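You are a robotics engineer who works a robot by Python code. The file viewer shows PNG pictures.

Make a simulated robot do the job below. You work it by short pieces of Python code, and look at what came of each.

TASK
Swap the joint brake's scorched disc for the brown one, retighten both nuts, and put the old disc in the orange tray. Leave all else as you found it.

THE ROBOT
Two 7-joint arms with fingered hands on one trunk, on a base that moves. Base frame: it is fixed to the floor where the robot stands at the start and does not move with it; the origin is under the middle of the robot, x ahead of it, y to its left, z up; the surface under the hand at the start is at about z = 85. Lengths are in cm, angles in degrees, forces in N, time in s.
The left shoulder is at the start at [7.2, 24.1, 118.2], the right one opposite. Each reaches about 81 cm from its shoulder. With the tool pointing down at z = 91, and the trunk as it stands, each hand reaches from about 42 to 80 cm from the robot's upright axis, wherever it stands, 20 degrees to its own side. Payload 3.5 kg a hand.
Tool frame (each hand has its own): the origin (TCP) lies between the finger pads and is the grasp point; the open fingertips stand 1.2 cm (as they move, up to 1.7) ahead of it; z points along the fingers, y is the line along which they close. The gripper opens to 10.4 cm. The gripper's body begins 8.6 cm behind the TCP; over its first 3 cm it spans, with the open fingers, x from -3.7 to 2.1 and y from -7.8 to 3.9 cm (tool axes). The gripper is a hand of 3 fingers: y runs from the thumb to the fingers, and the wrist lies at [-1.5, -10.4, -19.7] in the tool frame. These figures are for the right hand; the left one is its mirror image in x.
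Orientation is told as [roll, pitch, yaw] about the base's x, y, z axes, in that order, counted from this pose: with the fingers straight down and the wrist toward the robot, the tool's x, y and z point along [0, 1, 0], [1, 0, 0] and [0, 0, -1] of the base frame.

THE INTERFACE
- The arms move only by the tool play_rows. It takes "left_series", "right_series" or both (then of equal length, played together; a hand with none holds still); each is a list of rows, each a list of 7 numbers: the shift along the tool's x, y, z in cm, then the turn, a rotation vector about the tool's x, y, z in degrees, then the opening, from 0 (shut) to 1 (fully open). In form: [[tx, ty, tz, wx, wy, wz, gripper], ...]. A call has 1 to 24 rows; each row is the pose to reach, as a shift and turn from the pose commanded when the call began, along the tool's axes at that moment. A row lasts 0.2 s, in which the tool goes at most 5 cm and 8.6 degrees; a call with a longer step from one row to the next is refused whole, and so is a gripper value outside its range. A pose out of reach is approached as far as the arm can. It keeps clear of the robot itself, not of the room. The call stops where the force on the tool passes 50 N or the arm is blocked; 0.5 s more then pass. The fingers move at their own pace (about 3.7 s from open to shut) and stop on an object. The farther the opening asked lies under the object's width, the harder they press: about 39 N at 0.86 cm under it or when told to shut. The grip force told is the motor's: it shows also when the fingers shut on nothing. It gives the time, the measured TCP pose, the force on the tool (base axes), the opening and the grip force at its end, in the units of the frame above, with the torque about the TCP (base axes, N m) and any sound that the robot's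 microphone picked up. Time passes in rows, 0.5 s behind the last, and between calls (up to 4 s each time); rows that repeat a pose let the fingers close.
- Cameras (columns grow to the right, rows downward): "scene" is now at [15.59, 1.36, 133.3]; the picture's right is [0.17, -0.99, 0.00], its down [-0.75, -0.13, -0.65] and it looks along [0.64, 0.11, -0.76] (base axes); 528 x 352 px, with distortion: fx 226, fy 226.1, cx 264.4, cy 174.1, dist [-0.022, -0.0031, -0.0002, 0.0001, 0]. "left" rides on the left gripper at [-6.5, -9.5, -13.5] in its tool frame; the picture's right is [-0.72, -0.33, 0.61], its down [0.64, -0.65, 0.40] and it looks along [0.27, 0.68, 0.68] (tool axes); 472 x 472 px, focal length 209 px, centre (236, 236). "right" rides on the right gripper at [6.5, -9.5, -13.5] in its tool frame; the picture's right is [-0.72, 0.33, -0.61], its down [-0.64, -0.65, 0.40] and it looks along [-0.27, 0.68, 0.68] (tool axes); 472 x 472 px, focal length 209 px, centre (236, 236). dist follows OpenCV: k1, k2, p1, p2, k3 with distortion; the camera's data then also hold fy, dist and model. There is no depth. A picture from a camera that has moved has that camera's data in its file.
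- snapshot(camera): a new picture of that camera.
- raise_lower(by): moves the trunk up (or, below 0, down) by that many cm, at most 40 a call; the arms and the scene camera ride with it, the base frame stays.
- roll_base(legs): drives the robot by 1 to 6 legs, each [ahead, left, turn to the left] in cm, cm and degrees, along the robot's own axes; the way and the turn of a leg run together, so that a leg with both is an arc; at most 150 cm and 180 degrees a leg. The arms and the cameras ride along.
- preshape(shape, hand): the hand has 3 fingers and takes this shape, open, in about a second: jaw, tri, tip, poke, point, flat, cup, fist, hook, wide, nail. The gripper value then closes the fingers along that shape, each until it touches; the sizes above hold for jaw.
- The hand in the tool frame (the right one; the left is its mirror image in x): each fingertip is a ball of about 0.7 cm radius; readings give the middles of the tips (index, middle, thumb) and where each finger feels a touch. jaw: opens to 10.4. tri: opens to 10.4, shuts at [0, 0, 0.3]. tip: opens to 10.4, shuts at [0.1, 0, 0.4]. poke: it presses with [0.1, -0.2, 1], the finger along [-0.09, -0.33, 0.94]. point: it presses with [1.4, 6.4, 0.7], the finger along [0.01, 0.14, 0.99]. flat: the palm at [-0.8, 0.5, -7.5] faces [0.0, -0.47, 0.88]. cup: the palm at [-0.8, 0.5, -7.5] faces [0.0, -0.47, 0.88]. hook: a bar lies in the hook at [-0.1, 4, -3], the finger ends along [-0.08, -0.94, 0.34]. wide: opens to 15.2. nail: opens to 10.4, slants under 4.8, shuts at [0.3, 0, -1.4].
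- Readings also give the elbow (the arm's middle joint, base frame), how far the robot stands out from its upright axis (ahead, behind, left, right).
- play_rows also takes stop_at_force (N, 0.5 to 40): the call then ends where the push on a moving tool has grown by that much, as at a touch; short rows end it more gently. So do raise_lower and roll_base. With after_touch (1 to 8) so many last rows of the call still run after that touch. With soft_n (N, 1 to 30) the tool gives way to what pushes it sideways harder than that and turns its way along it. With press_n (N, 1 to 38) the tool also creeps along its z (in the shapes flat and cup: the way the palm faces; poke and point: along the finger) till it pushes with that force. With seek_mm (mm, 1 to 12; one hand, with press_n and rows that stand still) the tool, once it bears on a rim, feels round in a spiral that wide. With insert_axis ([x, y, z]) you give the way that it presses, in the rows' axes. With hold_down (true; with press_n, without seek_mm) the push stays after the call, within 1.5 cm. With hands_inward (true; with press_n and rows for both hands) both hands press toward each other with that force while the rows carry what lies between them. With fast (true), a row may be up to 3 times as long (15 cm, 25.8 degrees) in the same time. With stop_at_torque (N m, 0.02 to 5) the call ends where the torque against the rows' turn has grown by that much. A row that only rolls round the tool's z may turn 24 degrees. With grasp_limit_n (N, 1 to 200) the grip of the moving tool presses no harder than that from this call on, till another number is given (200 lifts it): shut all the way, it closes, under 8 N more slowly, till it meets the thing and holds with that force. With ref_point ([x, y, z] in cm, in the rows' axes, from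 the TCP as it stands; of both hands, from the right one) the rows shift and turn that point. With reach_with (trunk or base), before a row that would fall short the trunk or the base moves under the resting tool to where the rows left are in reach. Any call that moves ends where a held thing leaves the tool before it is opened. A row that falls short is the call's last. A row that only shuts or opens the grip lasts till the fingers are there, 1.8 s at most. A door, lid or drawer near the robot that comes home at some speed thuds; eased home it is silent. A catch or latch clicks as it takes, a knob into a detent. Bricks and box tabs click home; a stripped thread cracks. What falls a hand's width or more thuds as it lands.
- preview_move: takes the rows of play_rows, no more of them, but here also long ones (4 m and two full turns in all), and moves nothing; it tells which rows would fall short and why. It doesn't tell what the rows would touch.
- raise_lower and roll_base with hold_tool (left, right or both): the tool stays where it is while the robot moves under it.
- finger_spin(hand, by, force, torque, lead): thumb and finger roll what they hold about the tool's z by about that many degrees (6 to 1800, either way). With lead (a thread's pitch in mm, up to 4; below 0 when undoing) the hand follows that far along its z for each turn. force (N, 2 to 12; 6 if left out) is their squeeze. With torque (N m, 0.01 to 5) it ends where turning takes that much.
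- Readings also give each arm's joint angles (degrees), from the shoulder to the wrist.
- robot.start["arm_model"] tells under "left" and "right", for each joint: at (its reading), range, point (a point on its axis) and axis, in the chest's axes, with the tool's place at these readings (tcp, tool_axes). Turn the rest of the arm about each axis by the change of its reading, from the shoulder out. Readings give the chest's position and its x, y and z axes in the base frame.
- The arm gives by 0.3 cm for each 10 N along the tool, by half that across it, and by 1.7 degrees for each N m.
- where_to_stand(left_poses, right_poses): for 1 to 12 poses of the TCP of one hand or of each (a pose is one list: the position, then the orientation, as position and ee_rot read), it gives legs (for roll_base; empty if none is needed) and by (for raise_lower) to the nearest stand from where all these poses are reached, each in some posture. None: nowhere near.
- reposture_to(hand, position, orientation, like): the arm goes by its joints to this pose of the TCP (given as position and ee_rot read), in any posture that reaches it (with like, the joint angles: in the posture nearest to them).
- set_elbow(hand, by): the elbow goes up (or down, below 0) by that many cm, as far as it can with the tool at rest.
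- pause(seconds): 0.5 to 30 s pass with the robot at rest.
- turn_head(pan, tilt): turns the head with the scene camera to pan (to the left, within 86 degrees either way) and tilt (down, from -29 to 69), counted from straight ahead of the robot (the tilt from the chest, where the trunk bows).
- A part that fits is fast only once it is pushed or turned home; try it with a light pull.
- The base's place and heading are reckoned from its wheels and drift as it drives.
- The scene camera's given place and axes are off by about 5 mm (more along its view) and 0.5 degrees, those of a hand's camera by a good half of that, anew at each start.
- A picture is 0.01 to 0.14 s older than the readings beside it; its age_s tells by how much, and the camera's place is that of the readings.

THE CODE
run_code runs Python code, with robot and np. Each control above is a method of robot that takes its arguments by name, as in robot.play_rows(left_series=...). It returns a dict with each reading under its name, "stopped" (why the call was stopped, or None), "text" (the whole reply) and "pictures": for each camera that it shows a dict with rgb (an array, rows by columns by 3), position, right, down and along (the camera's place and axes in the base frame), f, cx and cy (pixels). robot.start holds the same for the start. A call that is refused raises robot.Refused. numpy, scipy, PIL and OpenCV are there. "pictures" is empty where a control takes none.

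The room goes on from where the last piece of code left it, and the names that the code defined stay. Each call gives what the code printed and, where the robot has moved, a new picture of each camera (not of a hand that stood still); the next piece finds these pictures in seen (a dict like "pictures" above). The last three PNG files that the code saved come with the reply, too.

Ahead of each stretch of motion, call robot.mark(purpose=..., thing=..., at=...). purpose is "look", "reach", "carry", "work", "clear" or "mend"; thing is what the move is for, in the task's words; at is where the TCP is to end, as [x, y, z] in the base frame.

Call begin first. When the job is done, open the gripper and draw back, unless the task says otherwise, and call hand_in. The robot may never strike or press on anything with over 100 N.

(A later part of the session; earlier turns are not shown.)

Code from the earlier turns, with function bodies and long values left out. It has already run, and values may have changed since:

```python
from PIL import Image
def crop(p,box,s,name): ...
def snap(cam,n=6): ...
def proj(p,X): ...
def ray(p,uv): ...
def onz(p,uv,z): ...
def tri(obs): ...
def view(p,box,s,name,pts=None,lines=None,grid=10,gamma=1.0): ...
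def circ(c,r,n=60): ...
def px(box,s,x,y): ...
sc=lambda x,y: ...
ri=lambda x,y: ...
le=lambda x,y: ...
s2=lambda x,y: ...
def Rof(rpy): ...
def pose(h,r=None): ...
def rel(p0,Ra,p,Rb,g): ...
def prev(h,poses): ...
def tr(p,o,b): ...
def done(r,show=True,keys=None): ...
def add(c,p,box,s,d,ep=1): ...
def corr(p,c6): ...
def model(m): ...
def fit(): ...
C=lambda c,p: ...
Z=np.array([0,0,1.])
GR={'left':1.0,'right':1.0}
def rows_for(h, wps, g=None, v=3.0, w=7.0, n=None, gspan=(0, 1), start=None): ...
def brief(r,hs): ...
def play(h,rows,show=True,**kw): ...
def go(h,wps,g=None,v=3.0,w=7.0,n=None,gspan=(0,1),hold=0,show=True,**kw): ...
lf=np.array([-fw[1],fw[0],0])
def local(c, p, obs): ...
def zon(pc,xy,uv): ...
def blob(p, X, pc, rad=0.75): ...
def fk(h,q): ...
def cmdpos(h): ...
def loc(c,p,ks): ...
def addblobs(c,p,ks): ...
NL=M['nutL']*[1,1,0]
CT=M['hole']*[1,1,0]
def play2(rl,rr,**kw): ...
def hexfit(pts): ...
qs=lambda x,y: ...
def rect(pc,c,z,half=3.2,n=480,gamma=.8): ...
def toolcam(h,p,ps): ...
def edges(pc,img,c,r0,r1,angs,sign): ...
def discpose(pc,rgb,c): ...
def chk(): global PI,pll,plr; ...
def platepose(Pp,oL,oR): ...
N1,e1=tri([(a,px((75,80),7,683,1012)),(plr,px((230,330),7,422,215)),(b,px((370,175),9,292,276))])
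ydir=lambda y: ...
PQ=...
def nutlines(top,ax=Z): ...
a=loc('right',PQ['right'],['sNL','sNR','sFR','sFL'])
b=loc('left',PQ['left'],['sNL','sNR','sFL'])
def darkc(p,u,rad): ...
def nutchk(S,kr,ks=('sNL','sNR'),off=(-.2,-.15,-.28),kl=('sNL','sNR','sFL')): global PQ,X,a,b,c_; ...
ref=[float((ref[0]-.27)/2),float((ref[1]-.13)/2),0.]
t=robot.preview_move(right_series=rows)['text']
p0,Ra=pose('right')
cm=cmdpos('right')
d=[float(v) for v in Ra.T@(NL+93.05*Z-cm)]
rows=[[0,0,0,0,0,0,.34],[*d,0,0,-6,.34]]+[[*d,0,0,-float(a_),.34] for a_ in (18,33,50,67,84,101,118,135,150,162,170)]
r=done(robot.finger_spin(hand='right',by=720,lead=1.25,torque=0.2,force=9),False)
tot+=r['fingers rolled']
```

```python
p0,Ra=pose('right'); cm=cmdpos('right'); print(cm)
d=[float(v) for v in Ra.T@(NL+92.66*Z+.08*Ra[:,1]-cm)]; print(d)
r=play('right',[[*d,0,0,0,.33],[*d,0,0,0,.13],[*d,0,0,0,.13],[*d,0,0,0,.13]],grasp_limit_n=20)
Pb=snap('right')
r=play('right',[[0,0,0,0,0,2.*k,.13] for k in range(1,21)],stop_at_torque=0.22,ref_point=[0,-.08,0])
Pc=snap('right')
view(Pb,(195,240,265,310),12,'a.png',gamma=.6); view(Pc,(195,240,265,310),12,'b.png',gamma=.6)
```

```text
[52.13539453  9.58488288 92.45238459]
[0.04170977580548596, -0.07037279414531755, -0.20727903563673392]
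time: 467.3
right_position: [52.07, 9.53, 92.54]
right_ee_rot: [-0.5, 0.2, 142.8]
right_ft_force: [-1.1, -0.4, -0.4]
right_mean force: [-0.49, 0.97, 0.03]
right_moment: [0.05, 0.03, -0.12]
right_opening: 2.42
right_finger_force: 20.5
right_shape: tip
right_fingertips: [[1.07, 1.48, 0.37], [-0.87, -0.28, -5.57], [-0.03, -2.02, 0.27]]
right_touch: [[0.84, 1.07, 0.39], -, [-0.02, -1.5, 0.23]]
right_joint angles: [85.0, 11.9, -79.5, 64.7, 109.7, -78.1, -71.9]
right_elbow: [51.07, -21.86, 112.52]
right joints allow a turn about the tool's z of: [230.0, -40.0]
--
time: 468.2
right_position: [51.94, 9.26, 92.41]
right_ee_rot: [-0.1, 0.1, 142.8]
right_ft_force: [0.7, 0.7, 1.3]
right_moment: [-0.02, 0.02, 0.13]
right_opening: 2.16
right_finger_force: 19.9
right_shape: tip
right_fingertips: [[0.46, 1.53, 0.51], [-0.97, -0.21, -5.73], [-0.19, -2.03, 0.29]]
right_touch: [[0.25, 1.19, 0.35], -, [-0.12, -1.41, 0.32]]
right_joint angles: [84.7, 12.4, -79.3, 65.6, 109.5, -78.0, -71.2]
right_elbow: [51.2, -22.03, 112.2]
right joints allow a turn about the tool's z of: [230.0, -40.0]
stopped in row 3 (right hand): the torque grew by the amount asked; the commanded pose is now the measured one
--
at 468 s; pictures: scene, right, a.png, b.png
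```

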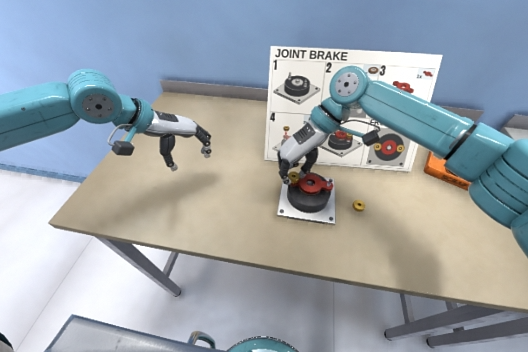

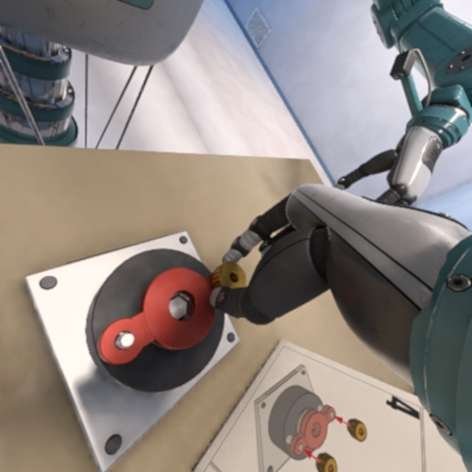

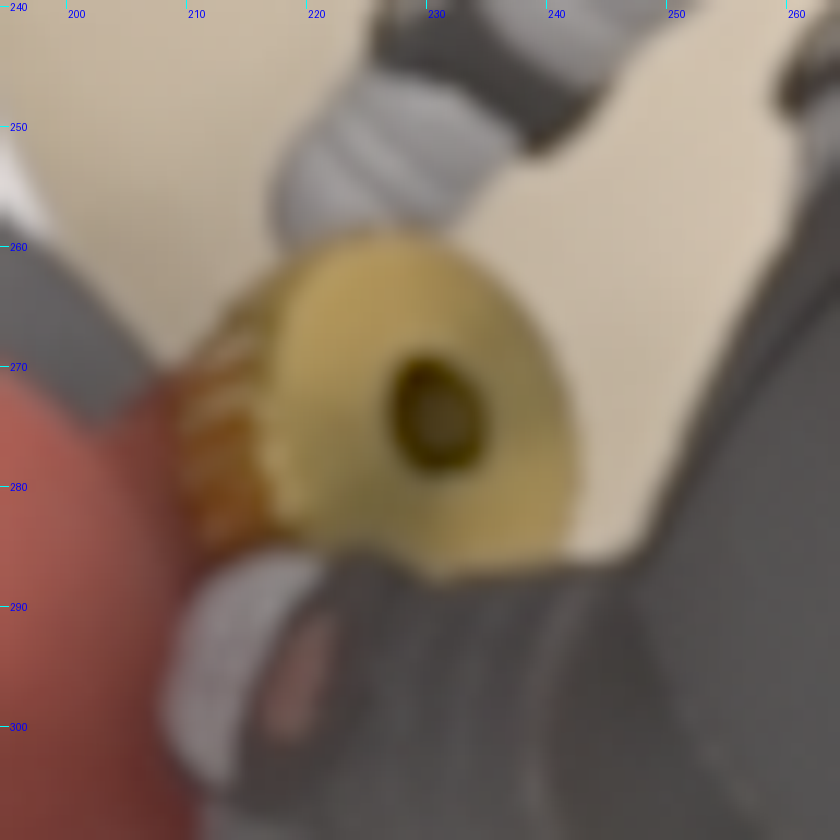

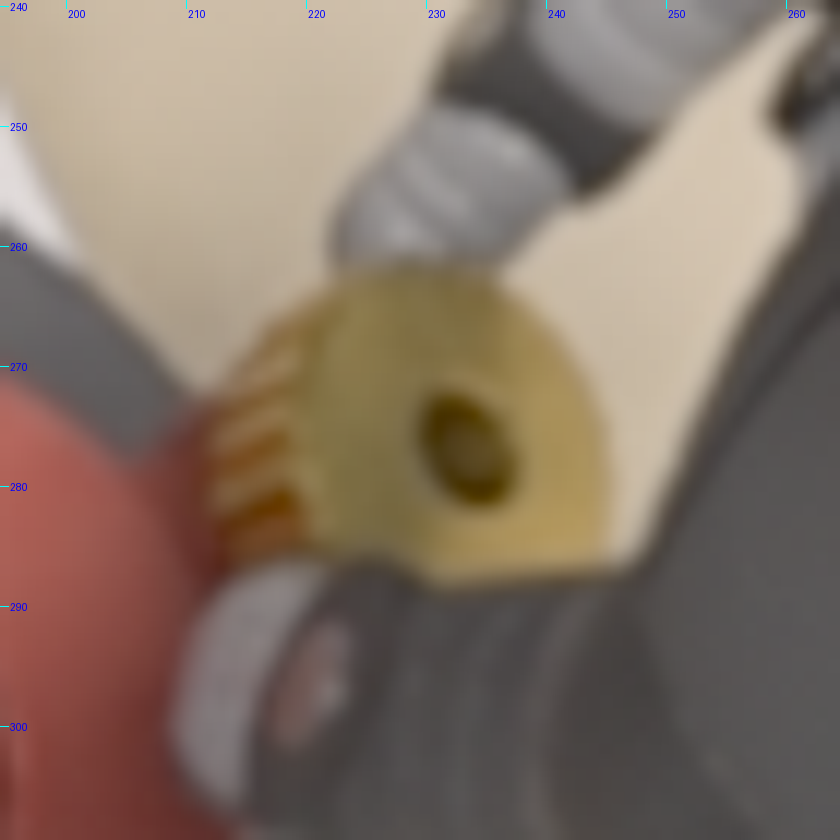

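```python
p0,Ra=pose('right'); ref=[float(v) for v in Ra.T@((NL-p0)*[1,1,0])]; print(ref)
r=play('right',[[0,0,-.1,0,0,2.*k,.13] for k in range(1,21)],stop_at_torque=0.13,ref_point=ref)
Pd=snap('right'); view(Pd,(195,240,265,310),12,'a.png',gamma=.6)
```

```text
[-0.33407866389541757, -0.10880398092100649, 0.0007729771093059225]
time: 473.0
right_position: [51.18, 9.55, 92.62]
right_ee_rot: [0.5, 0.0, 102.4]
right_ft_force: [-10.7, -1.2, 0.4]
right_moment: [-0.01, 0.09, -0.01]
right_opening: 1.03
right_finger_force: 0.7
right_shape: tip
right_fingertips: [[0.07, 1.05, 0.51], [-0.91, -0.3, -4.87], [0.56, -1.58, 0.26]]
right_touch: [[-0.24, 0.8, 0.47], -, [0.19, -1.22, 0.27]]
right_joint angles: [85.6, 24.2, -85.0, 91.5, 88.7, -54.3, -15.7]
right_elbow: [52.51, -28.2, 112.78]
right joints allow a turn about the tool's z of: [190.0, -80.0]
--
at 473 s; pictures: scene, right, a.png
```

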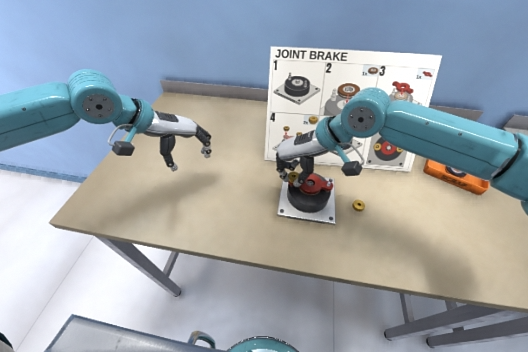

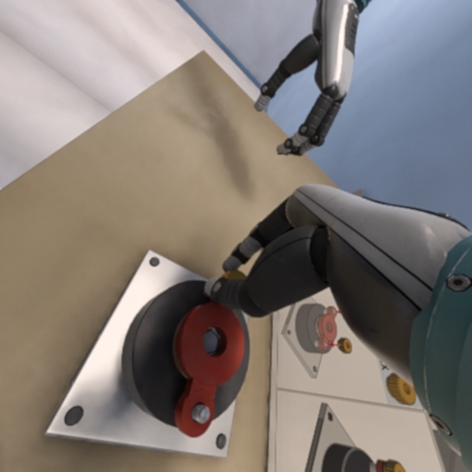

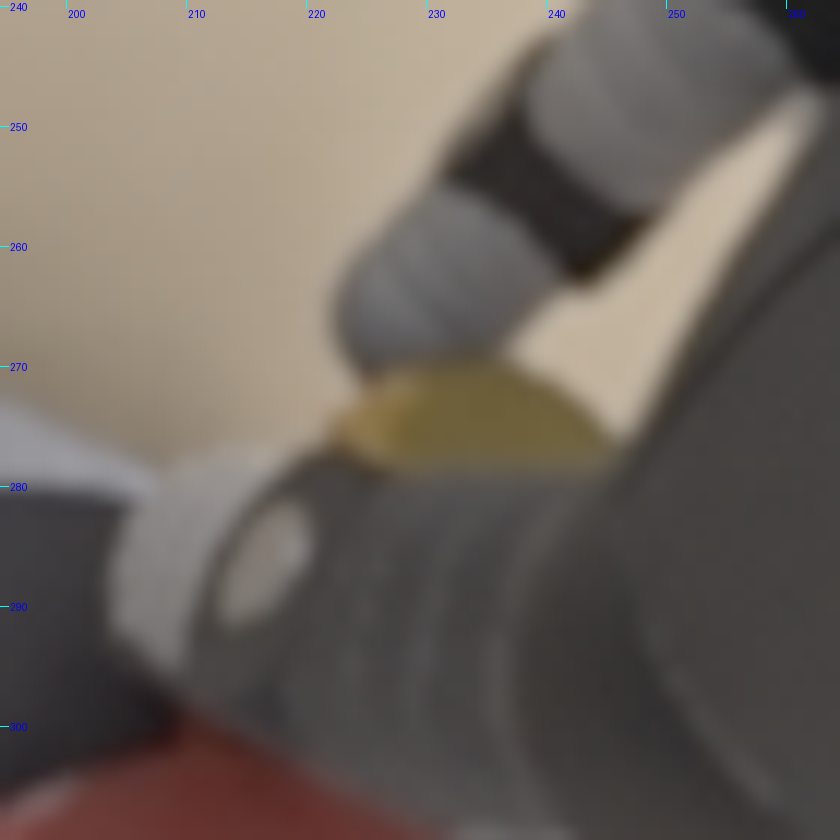

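```python
robot.mark(purpose='mend',thing='left nut (grip anew after the pinch slid off)',at=list(NL+92.65*Z))
print(r['robot x, y, heading'],cmdpos('right'))
r=play('right',[[0,0,0,0,0,0,.36]])
p0,Ra=pose('right'); cm=cmdpos('right'); print(cm)
rows=rows_for('right',[(NL+92.68*Z,[0,0,92]),(NL+92.68*Z,[0,0,45])],start=(cm,Ra),w=7.5)
r=play('right',rows)
print(r['robot x, y, heading'],cmdpos('right'))
nutchk(NL,['sNL','sNR'],off=(0,0,-.2))
```

```text
[6.64, -11.17, 22.9] [51.82401653  9.54717866 92.56223648]
time: 475.5
right_position: [50.73, 9.61, 92.58]
right_ee_rot: [0.9, -0.2, 102.4]
right_ft_force: [-0.2, -0.7, -0.1]
right_mean force: [-0.69, -0.3, 0.23]
right_moment: [0.04, -0.06, -0.02]
right_opening: 3.7
right_finger_force: 0.0
right_shape: tip
right_fingertips: [[0.04, 2.65, 0.39], [-0.88, -0.32, -4.73], [0.06, -2.73, 0.31]]
right_joint angles: [85.5, 24.4, -84.9, 92.5, 88.2, -54.2, -14.7]
right_elbow: [52.14, -28.14, 112.74]
right joints allow a turn about the tool's z of: [190.0, -90.0]
--
[51.90586927  9.53979221 92.57930895]
time: 477.9
right_position: [52.21, 9.38, 92.66]
right_ee_rot: [-0.6, -0.9, 44.9]
right_ft_force: [1.0, 0.1, -0.2]
right_moment: [-0.01, 0.02, -0.02]
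right_opening: 3.66
right_finger_force: 0.1
right_shape: tip
right_fingertips: [[0.04, 2.65, 0.39], [-0.88, -0.32, -4.73], [0.06, -2.73, 0.31]]
right_joint angles: [84.2, 20.8, -86.7, 107.3, 42.2, -76.6, 67.3]
right_elbow: [51.82, -26.57, 111.65]
right joints allow a turn about the tool's z of: [130.0, -140.0]
--
[6.64, -11.17, 22.9] [52.19713488  9.41152632 92.70108945]
[array([0.38, 0.34]), array([0.29, 0.43])]
local [-0.02 -0.02 -0.    0.03 -0.02 -0.01] 0.2
[array([ 0.75, -0.15]), array([ 1.19, -0.11]), array([ 0.97, -0.14])]
local [-0.05  0.02 -0.02 -0.02 -0.09 -0.08] 2.2
[array([ 0.1, -0. ]), array([-0.1 ,  0.12])]
local [-0.   -0.01 -0.01  0.01 -0.   -0.02] 0.3
nut [57.06 10.43 87.32] [array([-0.2,  0.1]), array([ 0. , -0.1])] err [ 4.83  0.97 87.32] in tool [-2.62  4.09  5.44]
at 478 s; pictures: scene, right, a.png, b.png, c.png
```

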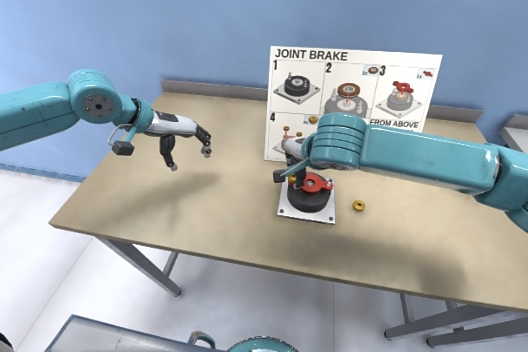

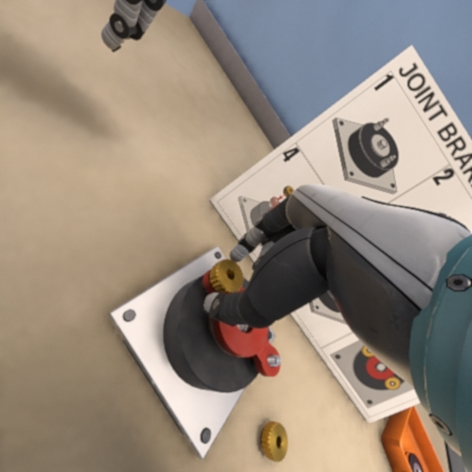

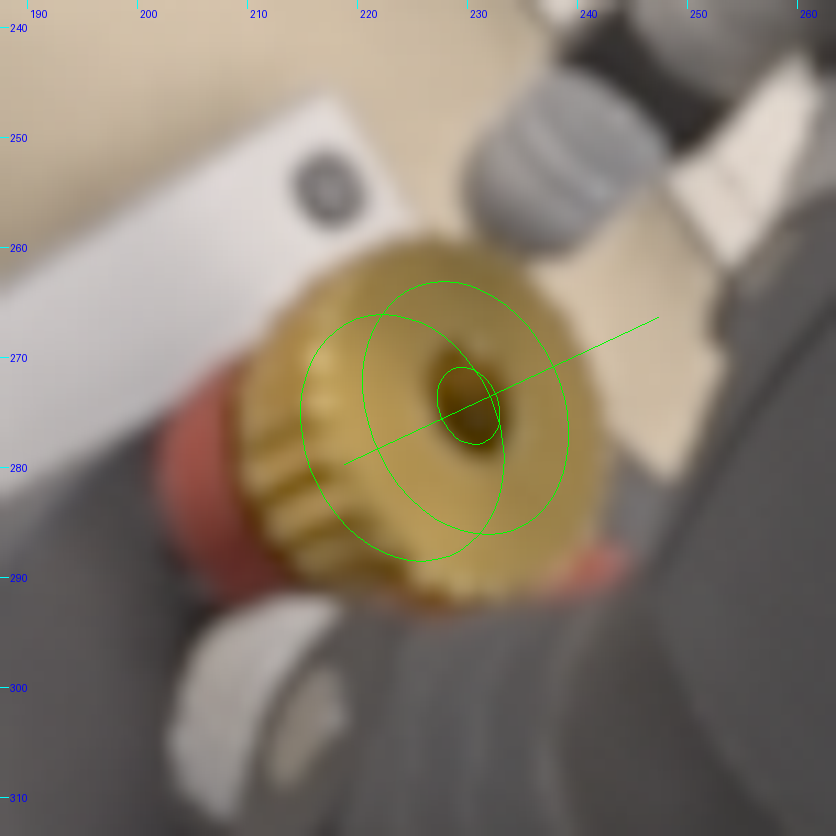

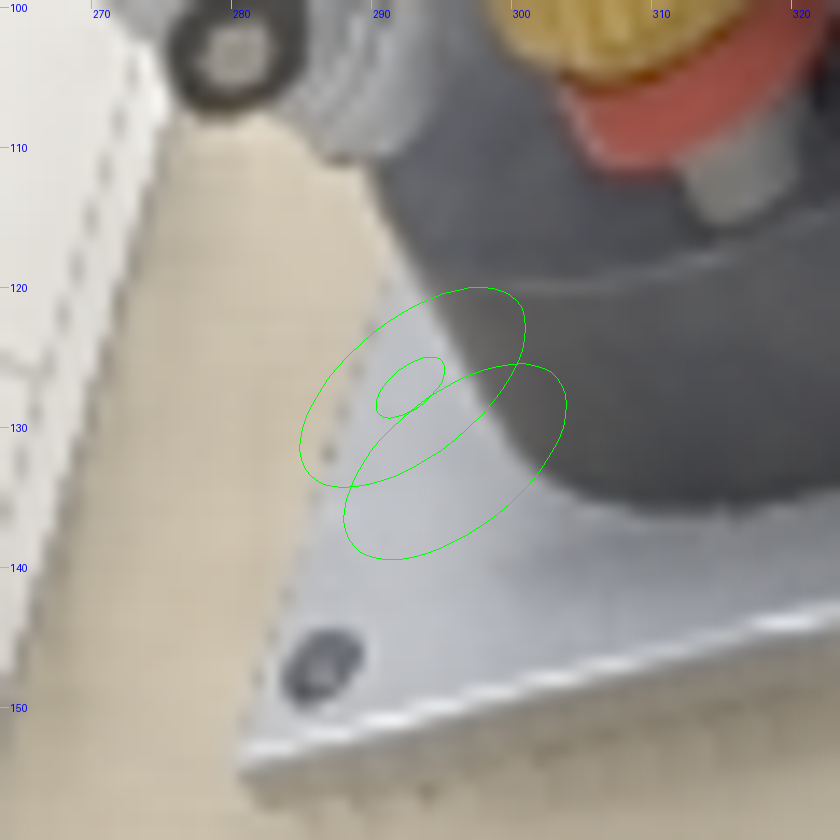

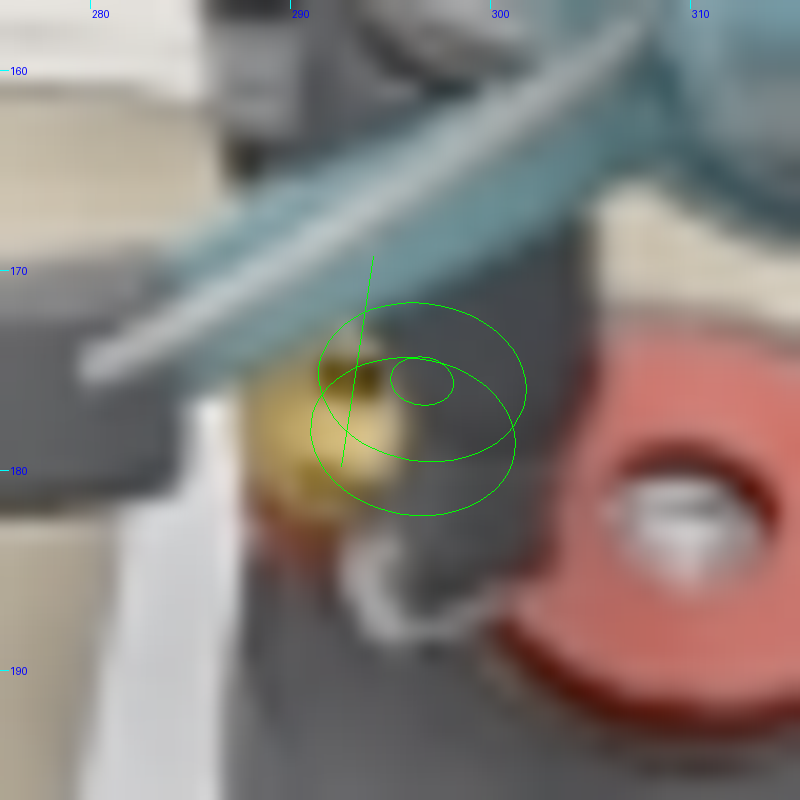

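```python
robot.mark(purpose='work',thing='left nut (tighten)',at=list(NL+92.6*Z))
print(zon(a,NL,darkc(PQ['right'],proj(a,NL+92.88*Z)[0],8)),zon(b,NL,darkc(PQ['left'],proj(b,NL+92.88*Z)[0],5)))
Pb=PQ['left']
r=done(robot.finger_spin(hand='right',by=360,lead=1.25,torque=0.2,force=9),False); brief(r,['right'])
Pc=snap('left')
i1=view(Pb,(280,65,335,120),12,'a.png',gamma=.7); i2=view(Pc,(280,65,335,120),12,'a.png',gamma=.7)
Image.fromarray(np.hstack([np.array(i1),np.array(i2)])).save('a.png')
```

```text
(np.float64(92.87), array([0. , 0.1])) (np.float64(92.82), array([-0.3,  0.1]))
time: 517.9
right_position: [51.18, 10.86, 92.7]
right_ee_rot: [0.1, -1.2, 34.8]
right_ft_force: [-2.1, 1.3, 1.0]
right_mean force: [-1.59, 2.78, 0.11]
right_moment: [0.02, 0.01, 0.01]
right_opening: 0.02
right_finger_force: 4.3
right_shape: tip
right_fingertips: [[0.07, 0.59, 0.37], [-0.93, -0.38, -4.74], [0.05, -0.82, 0.45]]
right_touch: [[-0.29, 0.3, 0.37], -, [-0.37, -0.43, 0.43]]
right_joint angles: [99.1, 13.5, -103.6, 105.2, 48.0, -73.6, 90.6]
right_elbow: [51.92, -22.21, 118.38]
fingers rolled: 238.0
strokes: 7
stopped: the grip shut on nothing
--
at 518 s; pictures: scene, right, a.png
```

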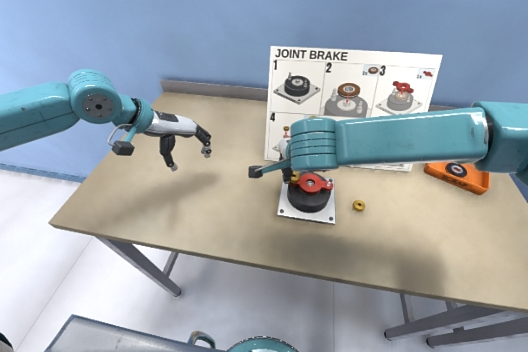

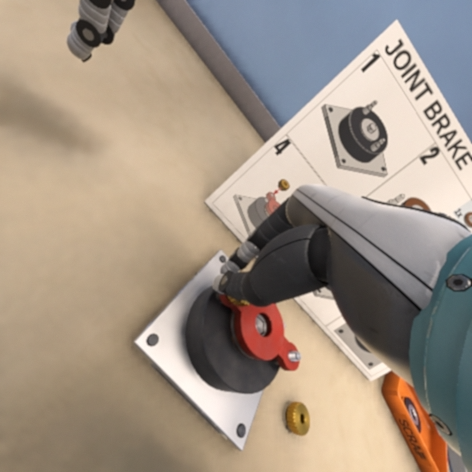

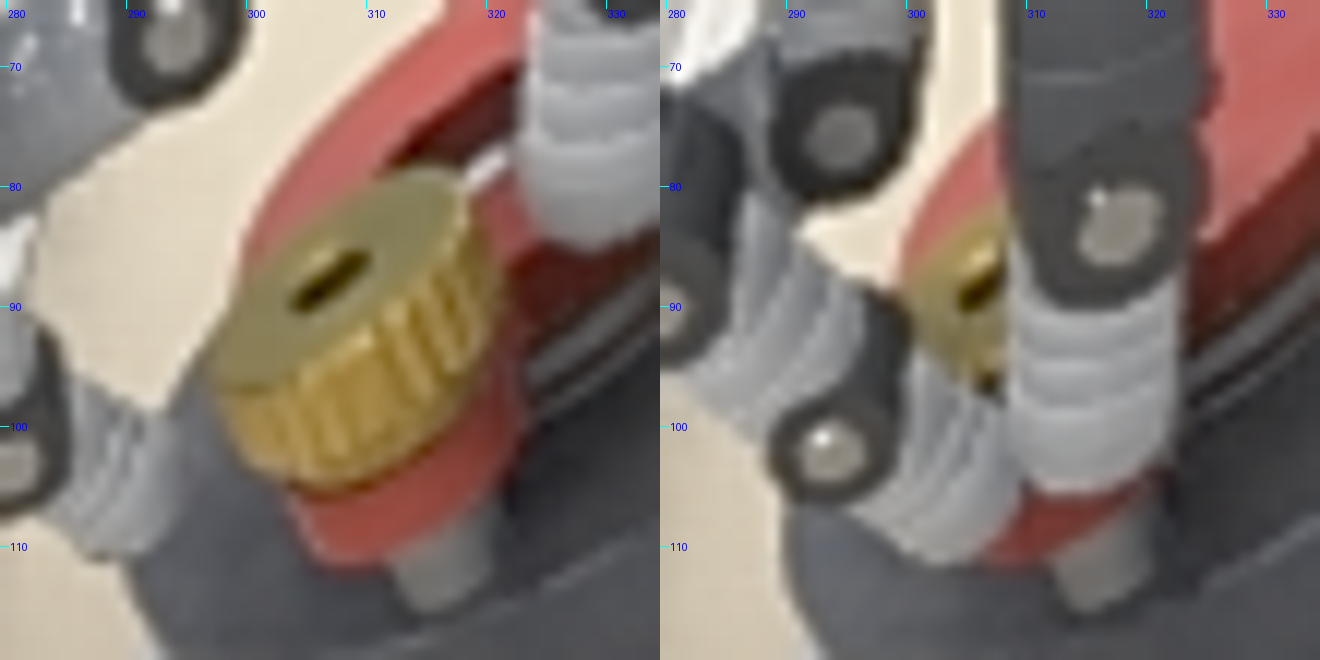

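```python
robot.mark(purpose='mend',thing='left nut (three-finger grip after the pinch slid off)',at=list(NL+92.65*Z))
r=play('right',[[0,0,0,0,0,0,.4]])
p0,Ra=pose('right'); cm=cmdpos('right'); print(cm)
rows=rows_for('right',[(NL+94.0*Z,[0,0,45])],start=(cm,Ra),n=4)
r=play('right',rows,show=False)
r=done(robot.preshape(shape='tri',hand='right'),False); GR['right']=1.0
p0,Ra=pose('right'); cm=cmdpos('right'); print(p0,cm)
rows=rows_for('right',[(NL+92.68*Z+.05*ydir(45),[0,0,45])],start=((cm+p0)/2,Ra),n=8,g=.36)
r=play('right',rows,stop_at_force=4)
Pb={c:snap(c) for c in('left','right')}
view(Pb['left'],(275,60,340,125),12,'a.png',gamma=.7); view(Pb['right'],(180,225,280,325),9,'b.png',gamma=.7)
```

```text
time: 519.0
right_position: [51.18, 10.8, 92.64]
right_ee_rot: [0.0, -1.2, 34.8]
right_ft_force: [0.2, -0.8, -0.5]
right_mean force: [-0.71, 1.04, 0.2]
right_moment: [0.01, 0.02, 0.0]
right_opening: 4.09
right_finger_force: 0.0
right_shape: tip
right_fingertips: [[-0.06, 2.76, 0.34], [-0.93, -0.38, -4.74], [0.06, -2.91, 0.32]]
right_joint angles: [99.1, 13.6, -103.7, 105.2, 48.0, -73.6, 90.6]
right_elbow: [52.01, -22.69, 118.4]
right joints allow a turn about the tool's z of: [110.0, -150.0]
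--
[51.26589772 10.79884993 92.58149831]
[52.21  9.51 93.97] [52.19481066  9.45397557 94.03096705]
time: 523.4
right_position: [52.16, 9.4, 92.63]
right_ee_rot: [0.1, 0.5, 44.9]
right_ft_force: [-0.1, 0.2, -0.2]
right_moment: [0.02, 0.0, 0.0]
right_opening: 4.11
right_finger_force: 8.0
right_shape: tri
right_fingertips: [[0.76, 2.57, 0.29], [-0.95, 2.74, 0.28], [-0.02, -2.5, 0.26]]
right_joint angles: [99.5, 19.2, -103.4, 106.1, 51.0, -65.0, 77.6]
right_elbow: [52.5, -25.31, 118.79]
right joints allow a turn about the tool's z of: [130.0, -140.0]
--
at 523 s; pictures: scene, right, a.png, b.png
```

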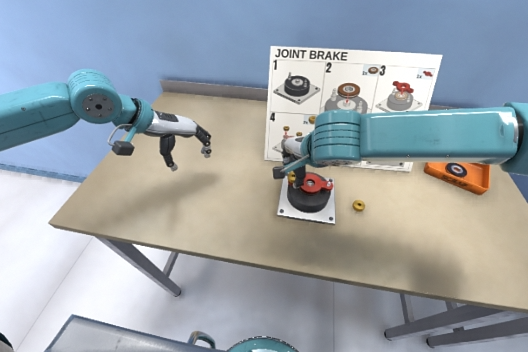

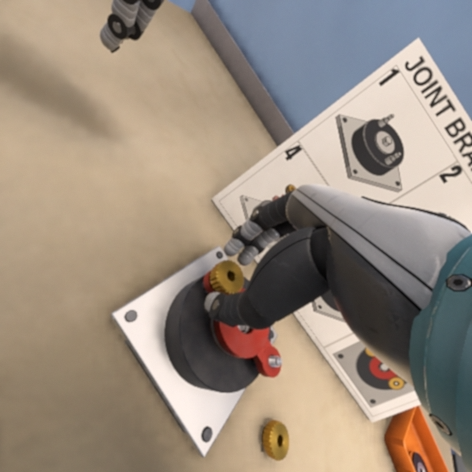

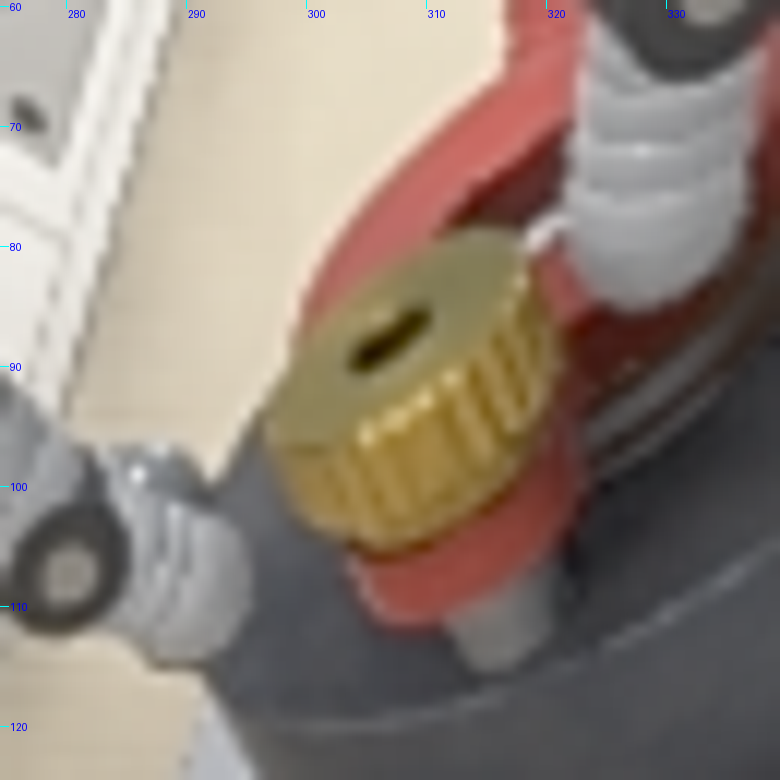

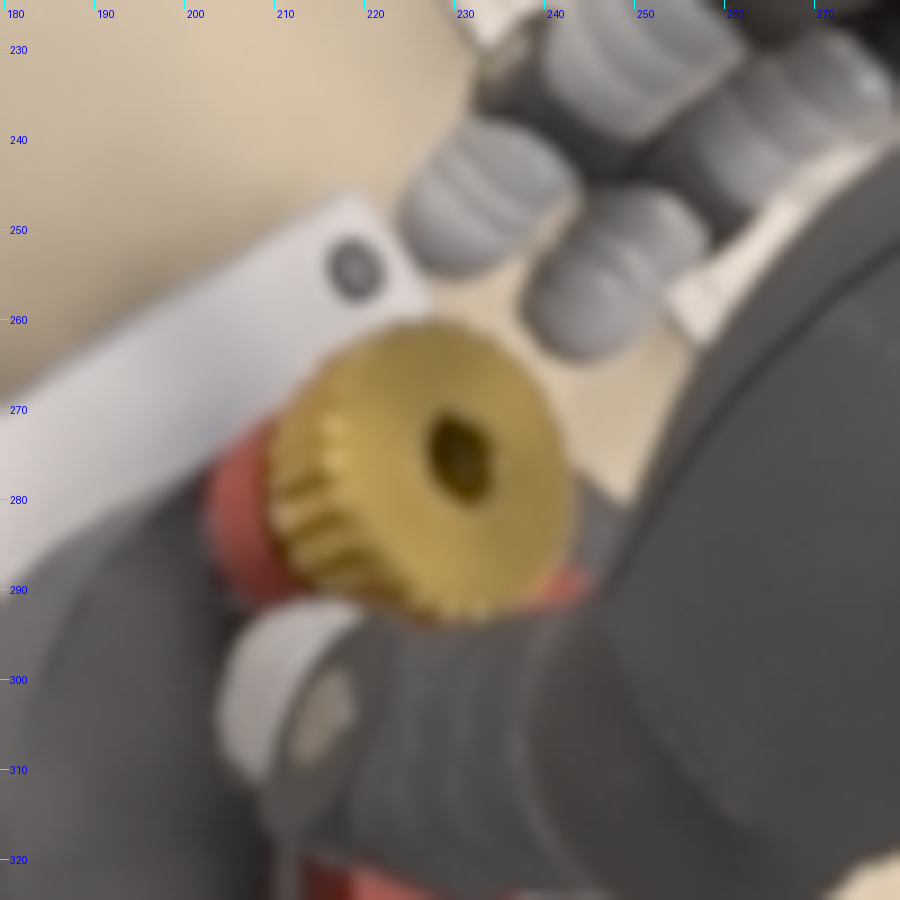

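```python
robot.mark(purpose='work',thing='left nut (tighten)',at=list(NL+92.65*Z))
r=play('right',[[0,.12,0,0,0,0,.13]]*4,grasp_limit_n=16)
tips=np.array(r['right_fingertips']); ok=all(t is not None for t in r.get('right_touch',[None])) and np.hypot(*r['right_ft_force'][:2])<5
if ok:
    p0,Ra=pose('right'); ref=[float(v) for v in Ra.T@((NL-p0)*[1,1,0])]; print(ref)
    r=play('right',[[0,0,0,0,0,2.*k,.13] for k in range(1,16)],stop_at_torque=0.2,stop_at_force=8,ref_point=ref)
Pc={c:snap(c) for c in('left','right')}
view(Pc['left'],(275,60,340,125),12,'a.png',gamma=.7); view(Pc['right'],(180,225,280,325),9,'b.png',gamma=.7)
```

```text
time: 524.5
right_position: [52.11, 9.46, 92.59]
right_ee_rot: [0.1, 0.4, 44.9]
right_ft_force: [-4.4, -3.1, 0.2]
right_mean force: [-2.9, -2.28, -0.04]
right_moment: [0.01, -0.03, -0.02]
right_opening: 2.68
right_finger_force: 16.5
right_shape: tri
right_fingertips: [[0.78, 1.72, 0.27], [-0.87, 1.83, 0.19], [0.02, -1.93, 0.21]]
right_touch: [[0.53, 1.31, 0.29], [-0.66, 1.26, 0.25], [-0.07, -1.37, 0.18]]
right_joint angles: [99.4, 19.2, -103.4, 106.0, 51.2, -64.9, 77.4]
right_elbow: [52.62, -25.25, 118.72]
right joints allow a turn about the tool's z of: [130.0, -130.0]
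--
at 525 s; pictures: scene, right, a.png, b.png
```

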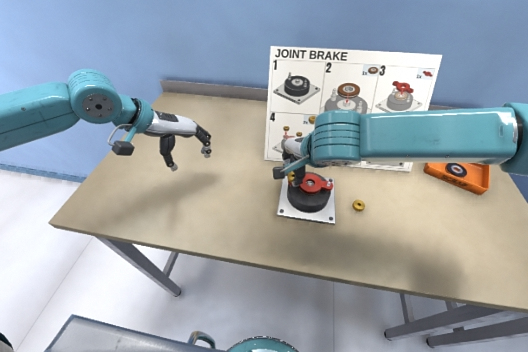

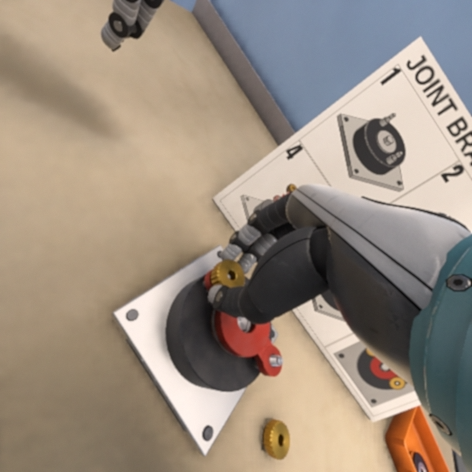

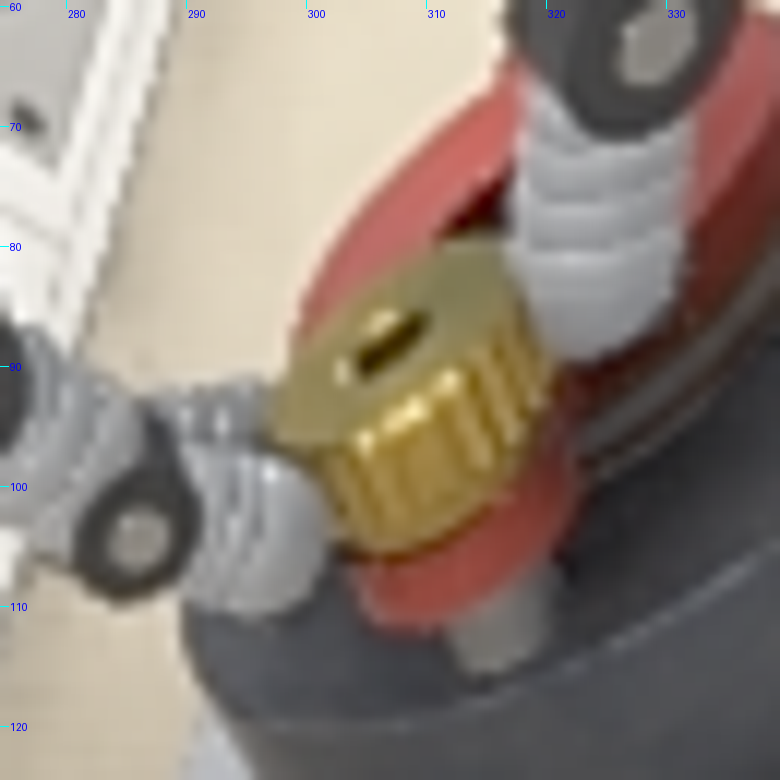

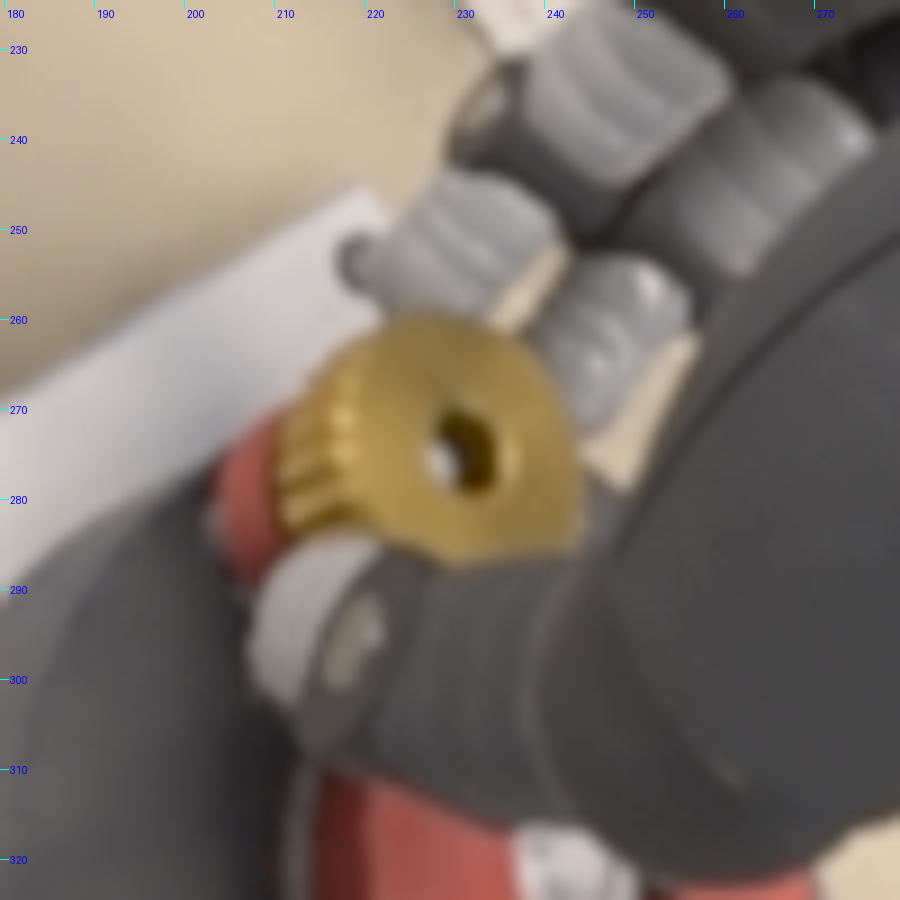

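```python
r=play('right',[[0,-.12,0,0,0,2.*k,.13] for k in range(0,16)],stop_at_torque=0.2,ref_point=[-.05,-.02,0])
Pc={c:snap(c) for c in('left','right')}
view(Pc['left'],(275,60,340,125),12,'a.png',gamma=.7); view(Pc['right'],(180,225,280,325),9,'b.png',gamma=.7)
```

```text
time: 528.9
right_position: [52.11, 9.43, 92.63]
right_ee_rot: [-0.1, 0.4, 25.1]
right_ft_force: [-0.5, -1.5, 1.2]
right_moment: [0.0, -0.02, 0.19]
right_opening: 2.49
right_finger_force: 15.8
right_shape: tri
right_fingertips: [[0.86, 1.8, 0.25], [-0.87, 1.83, 0.19], [-0.07, -1.86, 0.24]]
right_touch: [[0.7, 1.43, 0.37], [-0.59, 1.4, 0.14], [-0.1, -1.32, 0.23]]
right_joint angles: [98.5, 13.5, -102.3, 104.4, 50.2, -80.0, 96.4]
right_elbow: [51.95, -22.19, 118.45]
right joints allow a turn about the tool's z of: [110.0, -160.0]
stopped in row 12 (right hand): the torque grew by the amount asked; the commanded pose is now the measured one
--
at 529 s; pictures: scene, right, a.png, b.png
```

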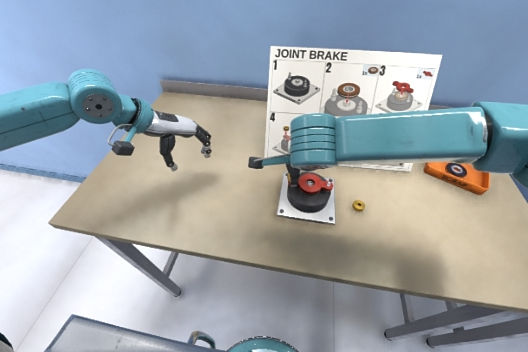

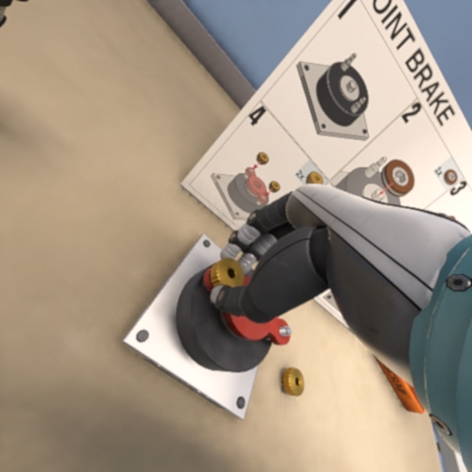

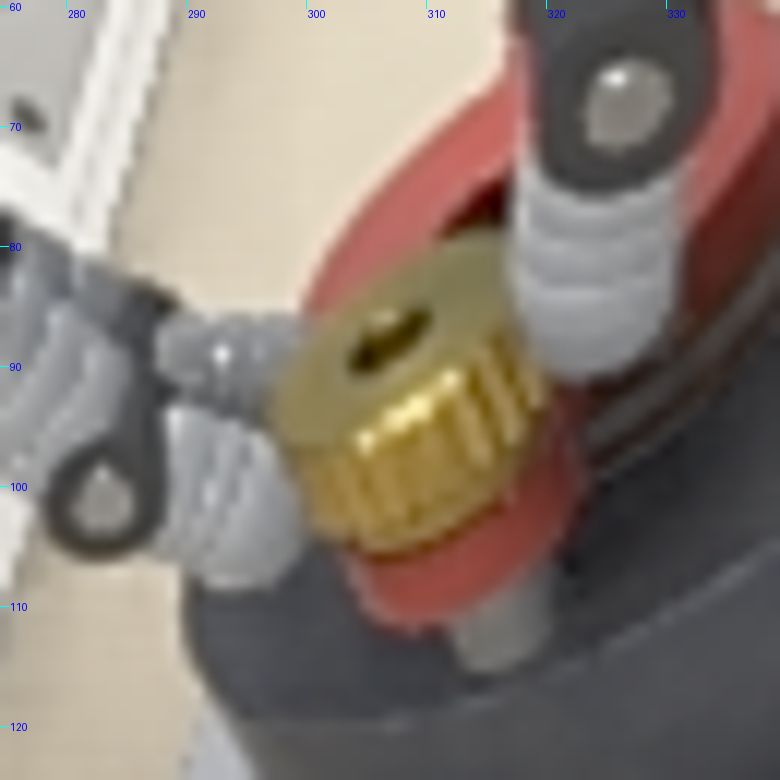

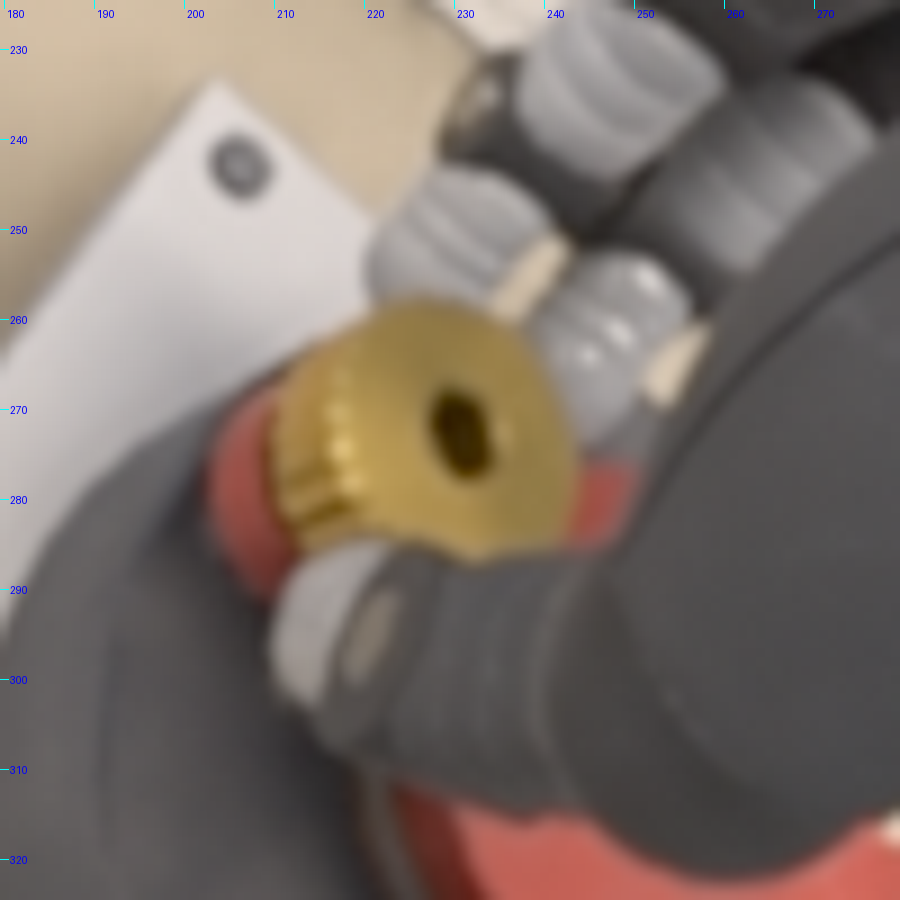

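```python
r=play('right',[[0,0,0,0,0,1.5*k,.13] for k in range(1,11)],stop_at_torque=0.09,ref_point=[-.05,0.05,0])
```

```text
time: 531.6
right_position: [51.93, 9.65, 92.64]
right_ee_rot: [-0.1, 0.2, 10.4]
right_ft_force: [-2.0, 5.4, 1.7]
right_moment: [0.03, -0.01, 0.24]
right_opening: 2.49
right_finger_force: 16.3
right_shape: tri
right_fingertips: [[0.89, 1.67, 0.29], [-0.91, 1.87, 0.32], [0.0, -1.73, 0.19]]
right_touch: [[0.56, 1.42, 0.3], [-0.72, 1.49, 0.29], [0.01, -1.29, 0.11]]
right_joint angles: [97.0, 8.3, -100.6, 99.9, 51.7, -90.3, 107.8]
right_elbow: [51.11, -19.72, 117.85]
right joints allow a turn about the tool's z of: [90.0, -170.0]
--
at 532 s; pictures: scene, right
```

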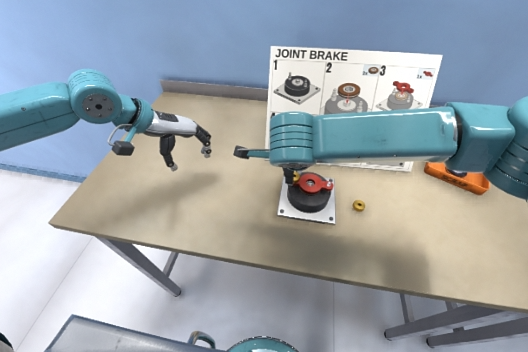

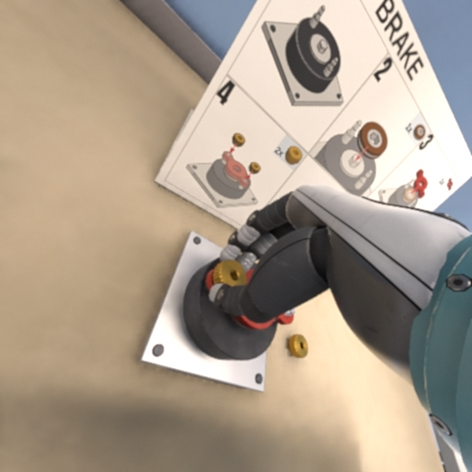

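```python
Pd=snap('left')
i1=view(Pc['left'],(290,72,328,112),16,'a.png',gamma=.7); i2=view(Pd,(290,72,328,112),16,'a.png',gamma=.7)
Image.fromarray(np.hstack([np.array(i1),np.array(i2)])).save('b.png')
robot.mark(purpose='clear',thing='left nut',at=list(NL+95.5*Z))
r=play('right',[[0,0,0,0,0,0,.38]]*2,show=False)
T=N1*[1,1,0]
robot.mark(purpose='reach',thing='right nut (on the bench)',at=list(T+86.35*Z))
p0,Ra=pose('right'); cm=cmdpos('right')
rows=rows_for('right',[(cm+2.6*Z,[0,0,12]),(CT-3*lf+96*Z,[0,0,40]),(T+1.2*lf+93.5*Z,[0,0,68]),(T+88.5*Z,[0,0,75])],n=18,start=(cm,Ra),v=2)
t=robot.preview_move(right_series=rows)['text']; print(t)
if 'every row' in t:
    r=play('right',rows)
    PN={c:snap(c) for c in('right','scene')}; pc=C('right',PN['right'])
    view(pc,(170,230,270,330),9,'a.png',gamma=.7,lines=[circ(N1,1.4),circ(N1,.42)])
    print(T,cmdpos('right'),onz(pc,darkc(PN['right'],proj(pc,N1)[0],7),86.59))
```

```text
every row is in reach
right fingertips at the last pose, as now bent (base frame): [[57.4, -3.9, 88.1], [59.2, -4.3, 88.1], [56.8, -9.3, 88.2]]
time: 538.1
right_position: [57.61, -6.61, 88.61]
right_ee_rot: [0.0, 0.2, 74.1]
right_ft_force: [0.0, 0.2, 0.0]
right_moment: [-0.01, 0.01, 0.02]
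right_opening: 3.85
right_finger_force: 0.1
right_shape: tri
right_fingertips: [[0.91, 2.65, 0.39], [-0.92, 2.72, 0.45], [-0.05, -2.85, 0.27]]
right_joint angles: [96.0, 53.0, -108.0, 111.0, 72.8, -36.0, 13.9]
right_elbow: [50.3, -42.75, 117.12]
right joints allow a turn about the tool's z of: [150.0, -170.0]
--
[57.900289   -6.50037117  0.        ] [57.5712601  -6.62052107 88.49964892] [57.88374758 -6.49772245 86.59      ]
at 538 s; pictures: scene, right, b.png, a.png
```

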